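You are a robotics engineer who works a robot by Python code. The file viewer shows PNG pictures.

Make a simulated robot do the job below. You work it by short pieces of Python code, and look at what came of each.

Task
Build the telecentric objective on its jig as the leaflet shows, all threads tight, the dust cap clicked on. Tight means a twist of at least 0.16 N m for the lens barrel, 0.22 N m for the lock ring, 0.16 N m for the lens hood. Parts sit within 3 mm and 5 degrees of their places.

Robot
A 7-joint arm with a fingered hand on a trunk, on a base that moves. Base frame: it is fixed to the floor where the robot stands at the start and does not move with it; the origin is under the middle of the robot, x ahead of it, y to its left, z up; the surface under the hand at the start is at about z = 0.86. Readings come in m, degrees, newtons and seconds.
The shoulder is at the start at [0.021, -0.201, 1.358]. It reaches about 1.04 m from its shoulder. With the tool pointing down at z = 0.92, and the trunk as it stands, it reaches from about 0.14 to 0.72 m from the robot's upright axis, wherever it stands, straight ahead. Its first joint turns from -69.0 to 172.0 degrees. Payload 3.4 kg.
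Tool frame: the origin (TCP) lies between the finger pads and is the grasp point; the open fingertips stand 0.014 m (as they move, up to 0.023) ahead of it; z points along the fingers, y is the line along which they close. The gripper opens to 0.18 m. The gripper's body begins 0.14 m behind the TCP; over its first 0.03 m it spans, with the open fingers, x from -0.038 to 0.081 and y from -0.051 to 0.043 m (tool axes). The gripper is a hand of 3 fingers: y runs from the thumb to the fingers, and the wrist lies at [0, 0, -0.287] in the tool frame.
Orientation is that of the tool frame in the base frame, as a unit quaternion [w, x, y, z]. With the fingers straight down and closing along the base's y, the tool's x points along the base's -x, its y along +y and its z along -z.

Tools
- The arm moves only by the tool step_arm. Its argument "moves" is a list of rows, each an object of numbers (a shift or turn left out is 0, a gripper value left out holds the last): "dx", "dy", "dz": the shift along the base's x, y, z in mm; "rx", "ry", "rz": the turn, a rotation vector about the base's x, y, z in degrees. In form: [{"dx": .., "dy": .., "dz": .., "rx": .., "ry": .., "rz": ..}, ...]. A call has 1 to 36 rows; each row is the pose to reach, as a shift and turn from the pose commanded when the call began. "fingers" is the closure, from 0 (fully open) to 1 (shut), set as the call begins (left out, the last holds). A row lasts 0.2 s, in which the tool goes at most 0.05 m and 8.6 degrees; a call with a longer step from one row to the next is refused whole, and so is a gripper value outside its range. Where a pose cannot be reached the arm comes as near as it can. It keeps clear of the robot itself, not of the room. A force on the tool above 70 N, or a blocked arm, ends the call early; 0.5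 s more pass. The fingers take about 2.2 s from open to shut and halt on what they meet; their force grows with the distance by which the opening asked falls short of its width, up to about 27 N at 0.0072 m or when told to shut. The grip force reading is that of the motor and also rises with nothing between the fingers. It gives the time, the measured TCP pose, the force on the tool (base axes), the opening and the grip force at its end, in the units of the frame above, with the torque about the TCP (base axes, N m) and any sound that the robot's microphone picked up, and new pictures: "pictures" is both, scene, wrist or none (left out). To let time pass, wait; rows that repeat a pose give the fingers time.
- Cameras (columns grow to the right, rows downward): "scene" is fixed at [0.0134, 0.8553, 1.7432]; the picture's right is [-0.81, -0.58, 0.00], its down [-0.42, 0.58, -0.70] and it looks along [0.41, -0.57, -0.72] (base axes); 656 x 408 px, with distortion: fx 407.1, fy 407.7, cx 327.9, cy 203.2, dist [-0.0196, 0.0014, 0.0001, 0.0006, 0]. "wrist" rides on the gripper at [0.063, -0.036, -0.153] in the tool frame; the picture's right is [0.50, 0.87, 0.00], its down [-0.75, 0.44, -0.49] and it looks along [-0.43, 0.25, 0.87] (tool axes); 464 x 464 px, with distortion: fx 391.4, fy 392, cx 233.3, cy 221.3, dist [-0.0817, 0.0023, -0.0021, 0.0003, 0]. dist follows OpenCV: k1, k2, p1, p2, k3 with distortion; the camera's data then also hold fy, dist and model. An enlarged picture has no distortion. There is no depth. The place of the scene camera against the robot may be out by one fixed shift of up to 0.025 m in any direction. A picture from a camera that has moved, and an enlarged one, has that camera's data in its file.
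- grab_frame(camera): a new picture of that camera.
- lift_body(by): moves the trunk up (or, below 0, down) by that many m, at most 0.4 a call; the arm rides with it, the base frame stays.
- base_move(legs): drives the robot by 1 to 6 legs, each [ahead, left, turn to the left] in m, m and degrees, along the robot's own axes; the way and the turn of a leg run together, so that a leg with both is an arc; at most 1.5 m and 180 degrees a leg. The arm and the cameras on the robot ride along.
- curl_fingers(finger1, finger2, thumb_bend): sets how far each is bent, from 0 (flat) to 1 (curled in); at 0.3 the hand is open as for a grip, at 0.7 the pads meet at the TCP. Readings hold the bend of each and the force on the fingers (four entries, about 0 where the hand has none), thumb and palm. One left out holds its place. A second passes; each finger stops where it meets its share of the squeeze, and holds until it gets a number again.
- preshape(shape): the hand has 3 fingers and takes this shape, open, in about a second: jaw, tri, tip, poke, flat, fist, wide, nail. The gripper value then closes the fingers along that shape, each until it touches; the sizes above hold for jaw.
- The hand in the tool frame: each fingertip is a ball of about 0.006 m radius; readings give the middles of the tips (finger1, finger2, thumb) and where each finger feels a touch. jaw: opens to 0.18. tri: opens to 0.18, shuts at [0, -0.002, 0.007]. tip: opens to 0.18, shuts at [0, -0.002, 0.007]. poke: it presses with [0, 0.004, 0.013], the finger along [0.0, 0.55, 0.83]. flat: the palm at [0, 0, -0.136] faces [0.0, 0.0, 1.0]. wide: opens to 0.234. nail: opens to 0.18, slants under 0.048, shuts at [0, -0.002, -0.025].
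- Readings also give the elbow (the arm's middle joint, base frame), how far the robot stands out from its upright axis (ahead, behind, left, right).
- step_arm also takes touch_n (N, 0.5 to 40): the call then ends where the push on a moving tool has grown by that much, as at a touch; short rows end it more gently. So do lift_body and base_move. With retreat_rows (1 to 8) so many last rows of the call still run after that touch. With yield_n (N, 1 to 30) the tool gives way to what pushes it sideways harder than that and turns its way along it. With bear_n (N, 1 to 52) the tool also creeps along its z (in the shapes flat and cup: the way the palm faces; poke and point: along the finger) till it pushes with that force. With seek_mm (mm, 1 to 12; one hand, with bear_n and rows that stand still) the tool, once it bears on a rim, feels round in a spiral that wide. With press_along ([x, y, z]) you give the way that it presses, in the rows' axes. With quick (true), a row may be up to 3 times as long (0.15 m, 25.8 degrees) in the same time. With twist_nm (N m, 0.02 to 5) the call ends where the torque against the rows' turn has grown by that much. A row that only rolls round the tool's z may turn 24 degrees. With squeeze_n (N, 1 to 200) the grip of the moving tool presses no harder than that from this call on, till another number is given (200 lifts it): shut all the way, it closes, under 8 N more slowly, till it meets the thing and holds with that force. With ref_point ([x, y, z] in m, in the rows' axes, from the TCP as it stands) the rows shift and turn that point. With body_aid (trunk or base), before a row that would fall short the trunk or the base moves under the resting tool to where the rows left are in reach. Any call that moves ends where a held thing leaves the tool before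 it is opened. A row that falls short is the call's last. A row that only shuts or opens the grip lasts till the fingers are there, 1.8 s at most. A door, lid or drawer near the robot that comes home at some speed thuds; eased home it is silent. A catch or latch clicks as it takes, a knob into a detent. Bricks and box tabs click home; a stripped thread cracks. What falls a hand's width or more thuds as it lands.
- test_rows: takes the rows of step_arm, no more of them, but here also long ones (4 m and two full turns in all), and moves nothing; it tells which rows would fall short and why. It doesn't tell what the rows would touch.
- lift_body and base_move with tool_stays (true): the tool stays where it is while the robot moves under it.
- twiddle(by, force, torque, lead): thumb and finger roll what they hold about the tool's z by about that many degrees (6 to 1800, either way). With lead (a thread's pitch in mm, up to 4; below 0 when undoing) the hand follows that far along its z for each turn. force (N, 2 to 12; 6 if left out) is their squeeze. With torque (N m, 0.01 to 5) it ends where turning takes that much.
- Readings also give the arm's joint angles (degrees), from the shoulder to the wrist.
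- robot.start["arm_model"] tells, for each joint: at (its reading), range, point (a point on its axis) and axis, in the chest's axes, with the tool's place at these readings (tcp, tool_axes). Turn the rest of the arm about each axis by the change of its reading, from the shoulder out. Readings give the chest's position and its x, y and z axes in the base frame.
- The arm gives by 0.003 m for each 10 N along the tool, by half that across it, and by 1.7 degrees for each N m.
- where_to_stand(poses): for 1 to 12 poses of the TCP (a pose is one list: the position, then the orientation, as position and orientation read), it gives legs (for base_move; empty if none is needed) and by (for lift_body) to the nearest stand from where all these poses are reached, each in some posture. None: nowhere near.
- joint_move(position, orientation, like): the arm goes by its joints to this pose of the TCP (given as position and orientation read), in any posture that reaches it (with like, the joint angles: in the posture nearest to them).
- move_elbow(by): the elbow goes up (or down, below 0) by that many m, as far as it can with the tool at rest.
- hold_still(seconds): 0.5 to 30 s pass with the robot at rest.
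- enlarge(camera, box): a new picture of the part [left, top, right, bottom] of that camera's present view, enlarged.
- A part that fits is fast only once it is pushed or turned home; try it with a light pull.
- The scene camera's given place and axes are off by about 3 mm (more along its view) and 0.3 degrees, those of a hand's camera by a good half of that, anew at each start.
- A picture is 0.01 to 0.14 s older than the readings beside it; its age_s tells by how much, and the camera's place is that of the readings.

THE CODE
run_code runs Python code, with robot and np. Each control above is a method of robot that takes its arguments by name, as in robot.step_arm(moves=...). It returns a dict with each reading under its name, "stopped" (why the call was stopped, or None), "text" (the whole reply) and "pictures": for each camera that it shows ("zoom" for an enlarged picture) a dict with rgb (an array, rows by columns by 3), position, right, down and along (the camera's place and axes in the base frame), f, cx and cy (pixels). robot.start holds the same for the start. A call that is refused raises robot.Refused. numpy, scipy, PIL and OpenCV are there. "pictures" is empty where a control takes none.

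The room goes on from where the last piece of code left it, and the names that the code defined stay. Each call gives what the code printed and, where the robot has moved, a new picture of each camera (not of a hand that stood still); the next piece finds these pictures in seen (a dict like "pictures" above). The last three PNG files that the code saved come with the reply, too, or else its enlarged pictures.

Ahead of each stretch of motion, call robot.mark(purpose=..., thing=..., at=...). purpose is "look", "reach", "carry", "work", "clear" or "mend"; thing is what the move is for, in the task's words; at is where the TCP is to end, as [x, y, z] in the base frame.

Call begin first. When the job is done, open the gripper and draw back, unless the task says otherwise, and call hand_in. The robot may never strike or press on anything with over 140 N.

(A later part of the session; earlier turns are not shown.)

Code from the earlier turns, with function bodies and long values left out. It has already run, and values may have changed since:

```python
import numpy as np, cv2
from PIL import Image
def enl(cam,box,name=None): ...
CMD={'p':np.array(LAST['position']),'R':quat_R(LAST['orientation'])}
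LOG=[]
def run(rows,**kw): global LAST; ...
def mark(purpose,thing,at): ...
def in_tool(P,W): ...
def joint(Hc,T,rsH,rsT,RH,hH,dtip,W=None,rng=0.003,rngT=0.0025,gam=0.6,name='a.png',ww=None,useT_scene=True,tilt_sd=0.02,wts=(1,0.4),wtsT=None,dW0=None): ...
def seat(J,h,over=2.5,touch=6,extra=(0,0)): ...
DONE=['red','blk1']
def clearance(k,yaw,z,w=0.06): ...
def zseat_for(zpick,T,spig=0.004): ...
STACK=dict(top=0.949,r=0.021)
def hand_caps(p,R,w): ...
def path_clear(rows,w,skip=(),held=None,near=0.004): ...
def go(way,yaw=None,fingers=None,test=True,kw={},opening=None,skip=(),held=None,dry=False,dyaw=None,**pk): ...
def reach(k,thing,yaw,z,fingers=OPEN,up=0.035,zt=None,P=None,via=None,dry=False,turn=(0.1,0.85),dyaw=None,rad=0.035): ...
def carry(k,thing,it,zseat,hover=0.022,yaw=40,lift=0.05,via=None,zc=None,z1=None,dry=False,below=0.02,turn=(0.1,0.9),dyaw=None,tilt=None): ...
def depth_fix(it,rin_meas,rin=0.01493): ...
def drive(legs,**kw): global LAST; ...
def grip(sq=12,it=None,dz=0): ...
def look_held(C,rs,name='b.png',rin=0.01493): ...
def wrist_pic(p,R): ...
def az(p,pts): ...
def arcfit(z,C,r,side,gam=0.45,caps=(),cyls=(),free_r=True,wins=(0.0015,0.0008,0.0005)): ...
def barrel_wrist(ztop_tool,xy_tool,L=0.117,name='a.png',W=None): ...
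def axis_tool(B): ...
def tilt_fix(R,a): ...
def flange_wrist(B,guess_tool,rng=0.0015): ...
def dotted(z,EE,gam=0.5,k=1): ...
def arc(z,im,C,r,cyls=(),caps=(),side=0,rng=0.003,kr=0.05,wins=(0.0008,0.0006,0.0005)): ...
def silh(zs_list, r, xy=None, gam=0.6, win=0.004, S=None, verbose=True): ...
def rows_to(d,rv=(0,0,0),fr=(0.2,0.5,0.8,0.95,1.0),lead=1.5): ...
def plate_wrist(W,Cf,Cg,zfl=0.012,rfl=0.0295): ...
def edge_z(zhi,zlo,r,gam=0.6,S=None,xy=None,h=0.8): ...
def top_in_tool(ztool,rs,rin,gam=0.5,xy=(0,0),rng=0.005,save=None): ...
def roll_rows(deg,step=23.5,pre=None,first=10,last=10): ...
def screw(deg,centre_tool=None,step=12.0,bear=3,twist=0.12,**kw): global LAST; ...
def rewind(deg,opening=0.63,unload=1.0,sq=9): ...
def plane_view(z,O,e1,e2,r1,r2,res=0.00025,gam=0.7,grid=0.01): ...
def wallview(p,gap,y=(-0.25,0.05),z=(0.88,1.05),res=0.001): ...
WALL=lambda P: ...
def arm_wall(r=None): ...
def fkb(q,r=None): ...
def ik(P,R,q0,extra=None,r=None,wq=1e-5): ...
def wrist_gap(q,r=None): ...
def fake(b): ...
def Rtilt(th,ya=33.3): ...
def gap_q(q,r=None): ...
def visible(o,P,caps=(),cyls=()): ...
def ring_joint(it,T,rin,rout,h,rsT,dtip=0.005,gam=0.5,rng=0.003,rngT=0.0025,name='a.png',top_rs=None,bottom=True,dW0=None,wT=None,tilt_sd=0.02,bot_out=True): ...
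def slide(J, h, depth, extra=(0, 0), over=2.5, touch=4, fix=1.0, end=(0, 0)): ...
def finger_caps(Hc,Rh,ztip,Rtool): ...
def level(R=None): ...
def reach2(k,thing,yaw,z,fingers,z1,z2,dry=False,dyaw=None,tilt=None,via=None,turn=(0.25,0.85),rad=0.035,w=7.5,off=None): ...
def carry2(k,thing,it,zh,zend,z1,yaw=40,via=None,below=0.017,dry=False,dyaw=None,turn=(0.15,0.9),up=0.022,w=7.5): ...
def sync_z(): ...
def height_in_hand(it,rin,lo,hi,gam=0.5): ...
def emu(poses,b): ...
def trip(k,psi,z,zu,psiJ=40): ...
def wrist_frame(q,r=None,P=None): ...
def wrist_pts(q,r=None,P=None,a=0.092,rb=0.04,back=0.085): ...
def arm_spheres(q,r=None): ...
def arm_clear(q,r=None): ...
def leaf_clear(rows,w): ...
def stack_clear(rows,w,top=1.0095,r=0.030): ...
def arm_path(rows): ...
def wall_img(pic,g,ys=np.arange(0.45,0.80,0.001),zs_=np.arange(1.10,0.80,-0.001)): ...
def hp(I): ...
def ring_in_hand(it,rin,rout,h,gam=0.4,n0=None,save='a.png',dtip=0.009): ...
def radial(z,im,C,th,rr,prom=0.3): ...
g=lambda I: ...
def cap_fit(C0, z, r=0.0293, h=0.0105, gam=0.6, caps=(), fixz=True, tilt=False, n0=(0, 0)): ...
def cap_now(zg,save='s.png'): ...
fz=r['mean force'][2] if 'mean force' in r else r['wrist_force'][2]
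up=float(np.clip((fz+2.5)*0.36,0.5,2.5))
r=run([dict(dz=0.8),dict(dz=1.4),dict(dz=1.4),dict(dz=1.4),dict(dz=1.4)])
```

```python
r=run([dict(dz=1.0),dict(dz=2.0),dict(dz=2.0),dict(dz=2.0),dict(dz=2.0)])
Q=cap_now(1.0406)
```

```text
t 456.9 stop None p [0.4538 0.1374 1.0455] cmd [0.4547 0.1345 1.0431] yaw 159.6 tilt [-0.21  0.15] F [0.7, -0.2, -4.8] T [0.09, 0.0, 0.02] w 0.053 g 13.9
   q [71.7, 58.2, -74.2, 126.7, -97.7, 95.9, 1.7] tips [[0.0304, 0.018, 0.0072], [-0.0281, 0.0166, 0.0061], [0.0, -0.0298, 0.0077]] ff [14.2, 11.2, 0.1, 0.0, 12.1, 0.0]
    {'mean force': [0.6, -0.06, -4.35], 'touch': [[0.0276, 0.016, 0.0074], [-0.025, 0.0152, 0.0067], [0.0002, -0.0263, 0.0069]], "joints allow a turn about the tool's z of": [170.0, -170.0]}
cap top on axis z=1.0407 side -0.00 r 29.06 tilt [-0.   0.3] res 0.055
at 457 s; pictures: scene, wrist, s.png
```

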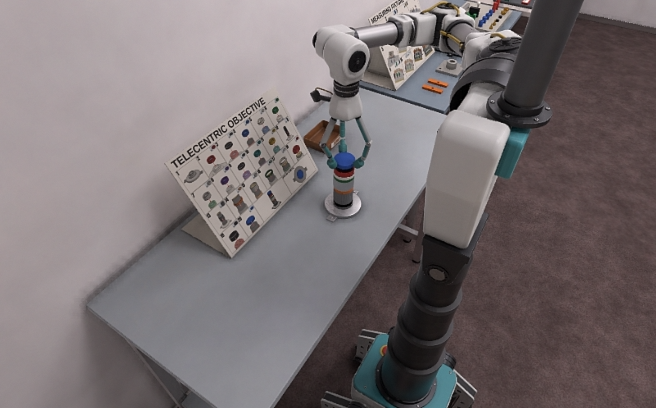

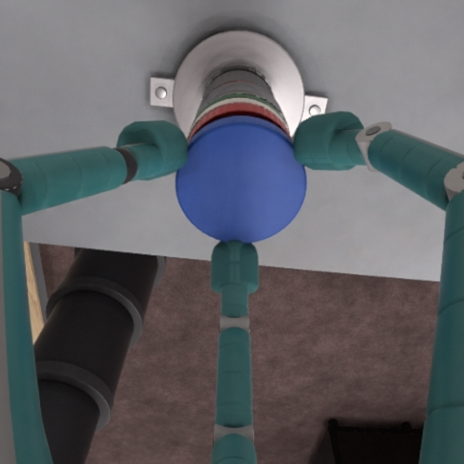

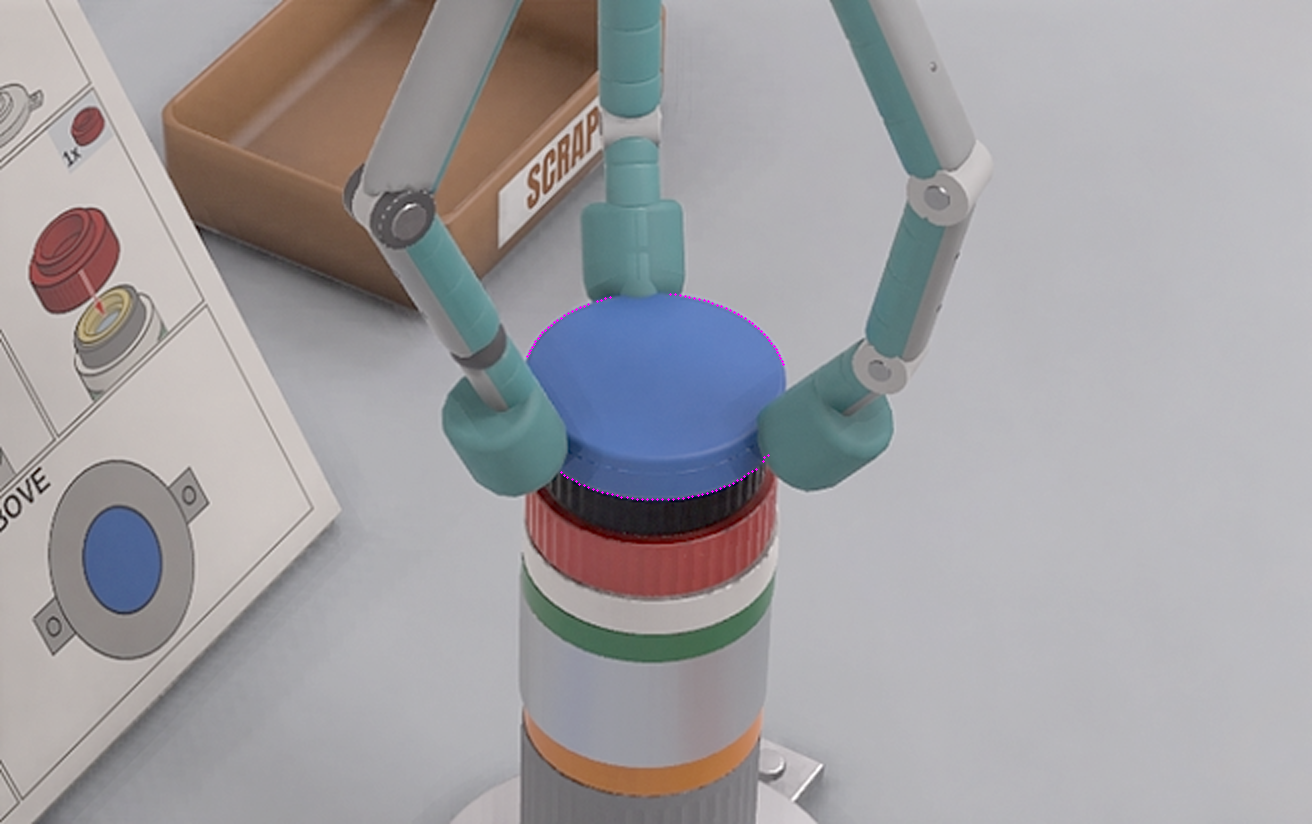

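```python
DONE.append('cap');STACK['top']=1.042
p=CMD['p'].copy();end=[0.46,0.06,1.16]
mark('clear','blue dust cap',end)
r=run([dict(dz=-1.5),dict(dz=-1.5)],fingers=0.5)
r=go([[p[0],p[1],1.11],end],fingers=0.3,rad=0.03)
Q=cap_now(1.0406,save=None)
S=robot.grab_frame(camera='scene')['pictures']['scene']
z=edge_z(1.045,0.868,0.029,S=S)
a=enl('scene',[285,150,395,232])['rgb'];b=enl('scene',[245,165,325,215])['rgb']
g=lambda I:(255*(I/255)**0.75).astype(np.uint8)
Image.fromarray(g(a)).resize((a.shape[1]*2,a.shape[0]*2),Image.BICUBIC).save('a.png');Image.fromarray(g(b)).resize((b.shape[1]*2,b.shape[0]*2),Image.BICUBIC).save('b.png')
print([(l['t'],l['heard']) for l in LOG if 'heard' in l])
```

```text
t 457.9 stop None p [0.4538 0.1376 1.0457] cmd [0.4547 0.1345 1.0416] yaw 159.6 tilt [-0.23  0.04] F [0.3, 0.4, 0.4] T [-0.02, -0.03, 0.01] w 0.0735 g 0.1
   q [71.8, 58.1, -74.2, 126.6, -97.8, 96.0, 1.8] tips [[0.0392, 0.023, 0.0067], [-0.0373, 0.0215, 0.0074], [0.0001, -0.042, 0.0067]] ff [0.0, 0.0, 0.1, 0.0, 0.0, 0.0]
    {"joints allow a turn about the tool's z of": [170.0, -170.0]}
t 460.1 stop None p [0.4612 0.0611 1.1632] cmd [0.46 0.06 1.16] yaw 159.6 tilt [-0.21  0.15] F [-0.3, 0.3, 0.3] T [0.0, 0.01, 0.01] w 0.1243 g 0.1
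   q [80.5, 68.7, -64.3, 124.7, -83.3, 106.0, -8.9] tips [[0.0593, 0.0344, 0.0073], [-0.06, 0.0348, 0.007], [-0.0002, -0.0697, 0.0068]] ff [0.1, 0.0, 0.0, 0.0, 0.0, 0.1]
    {"joints allow a turn about the tool's z of": [180.0, -160.0]}
cap top on axis z=1.0407 side 0.02 r 29.12 tilt [0.1 0. ] res 0.049
edges [(1.0408, 5.7), (1.0374, 1.5), (1.0361, 1.8), (1.0293, 17.7), (1.0186, 5.4), (1.016, 13.8), (1.0002, 8.8), (0.9989, 15.7), (0.9886, 21.6), (0.9798, 15.1), (0.9463, 9.7), (0.9375, 6.6), (0.8928, 15.7), (0.8813, 13.2), (0.8789, 3.7), (0.8748, 1.6), (0.8729, 6.2)]
[(452.3, 'snap')]
at 460 s; pictures: scene, wrist, a.png, b.png
```

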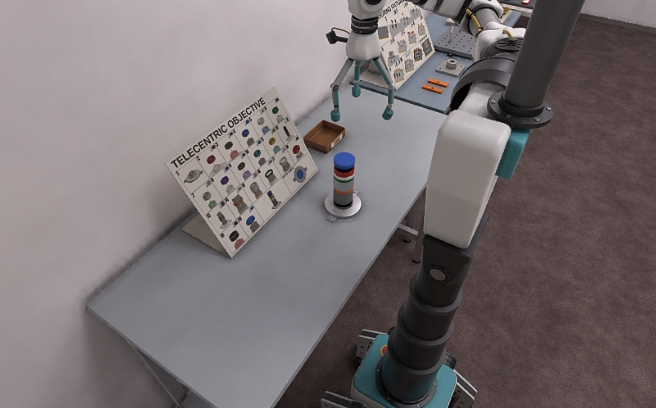

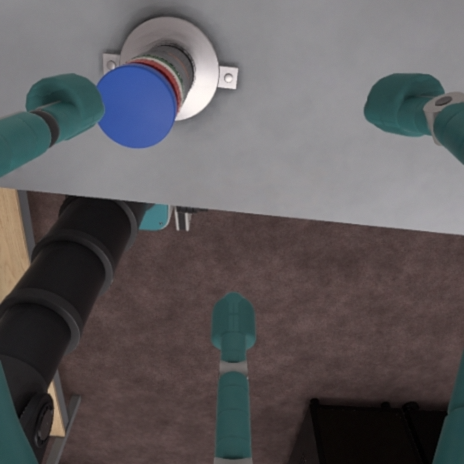

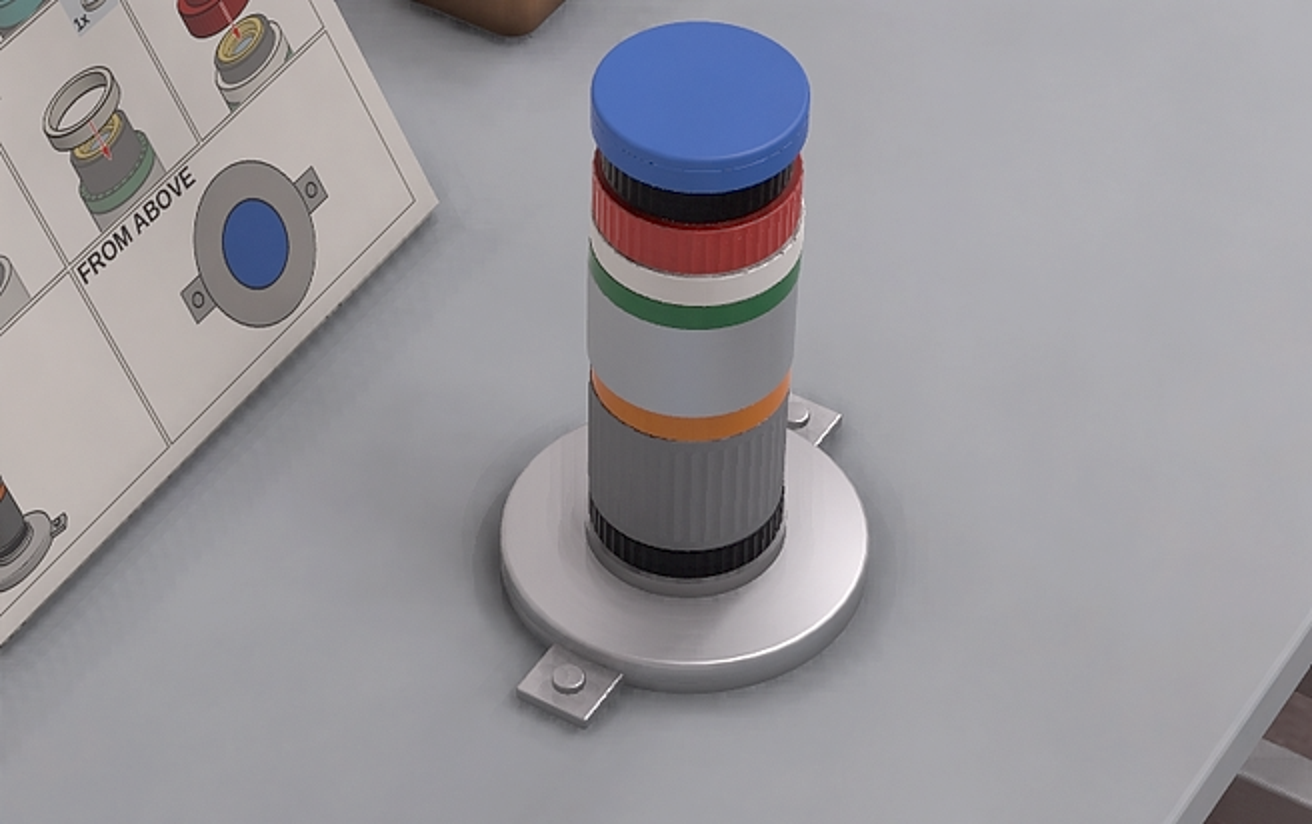

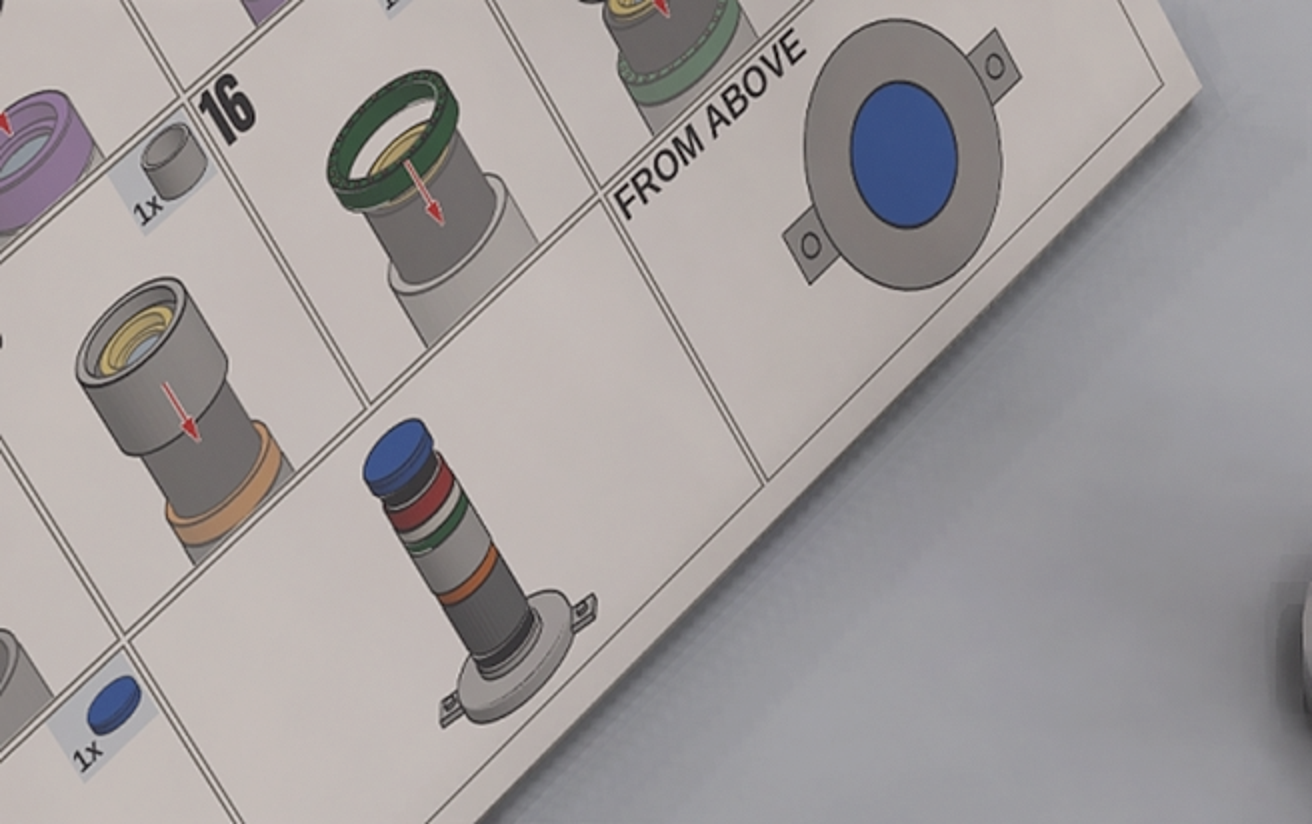

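Request:
hand_in()

```text
Handed in.
```

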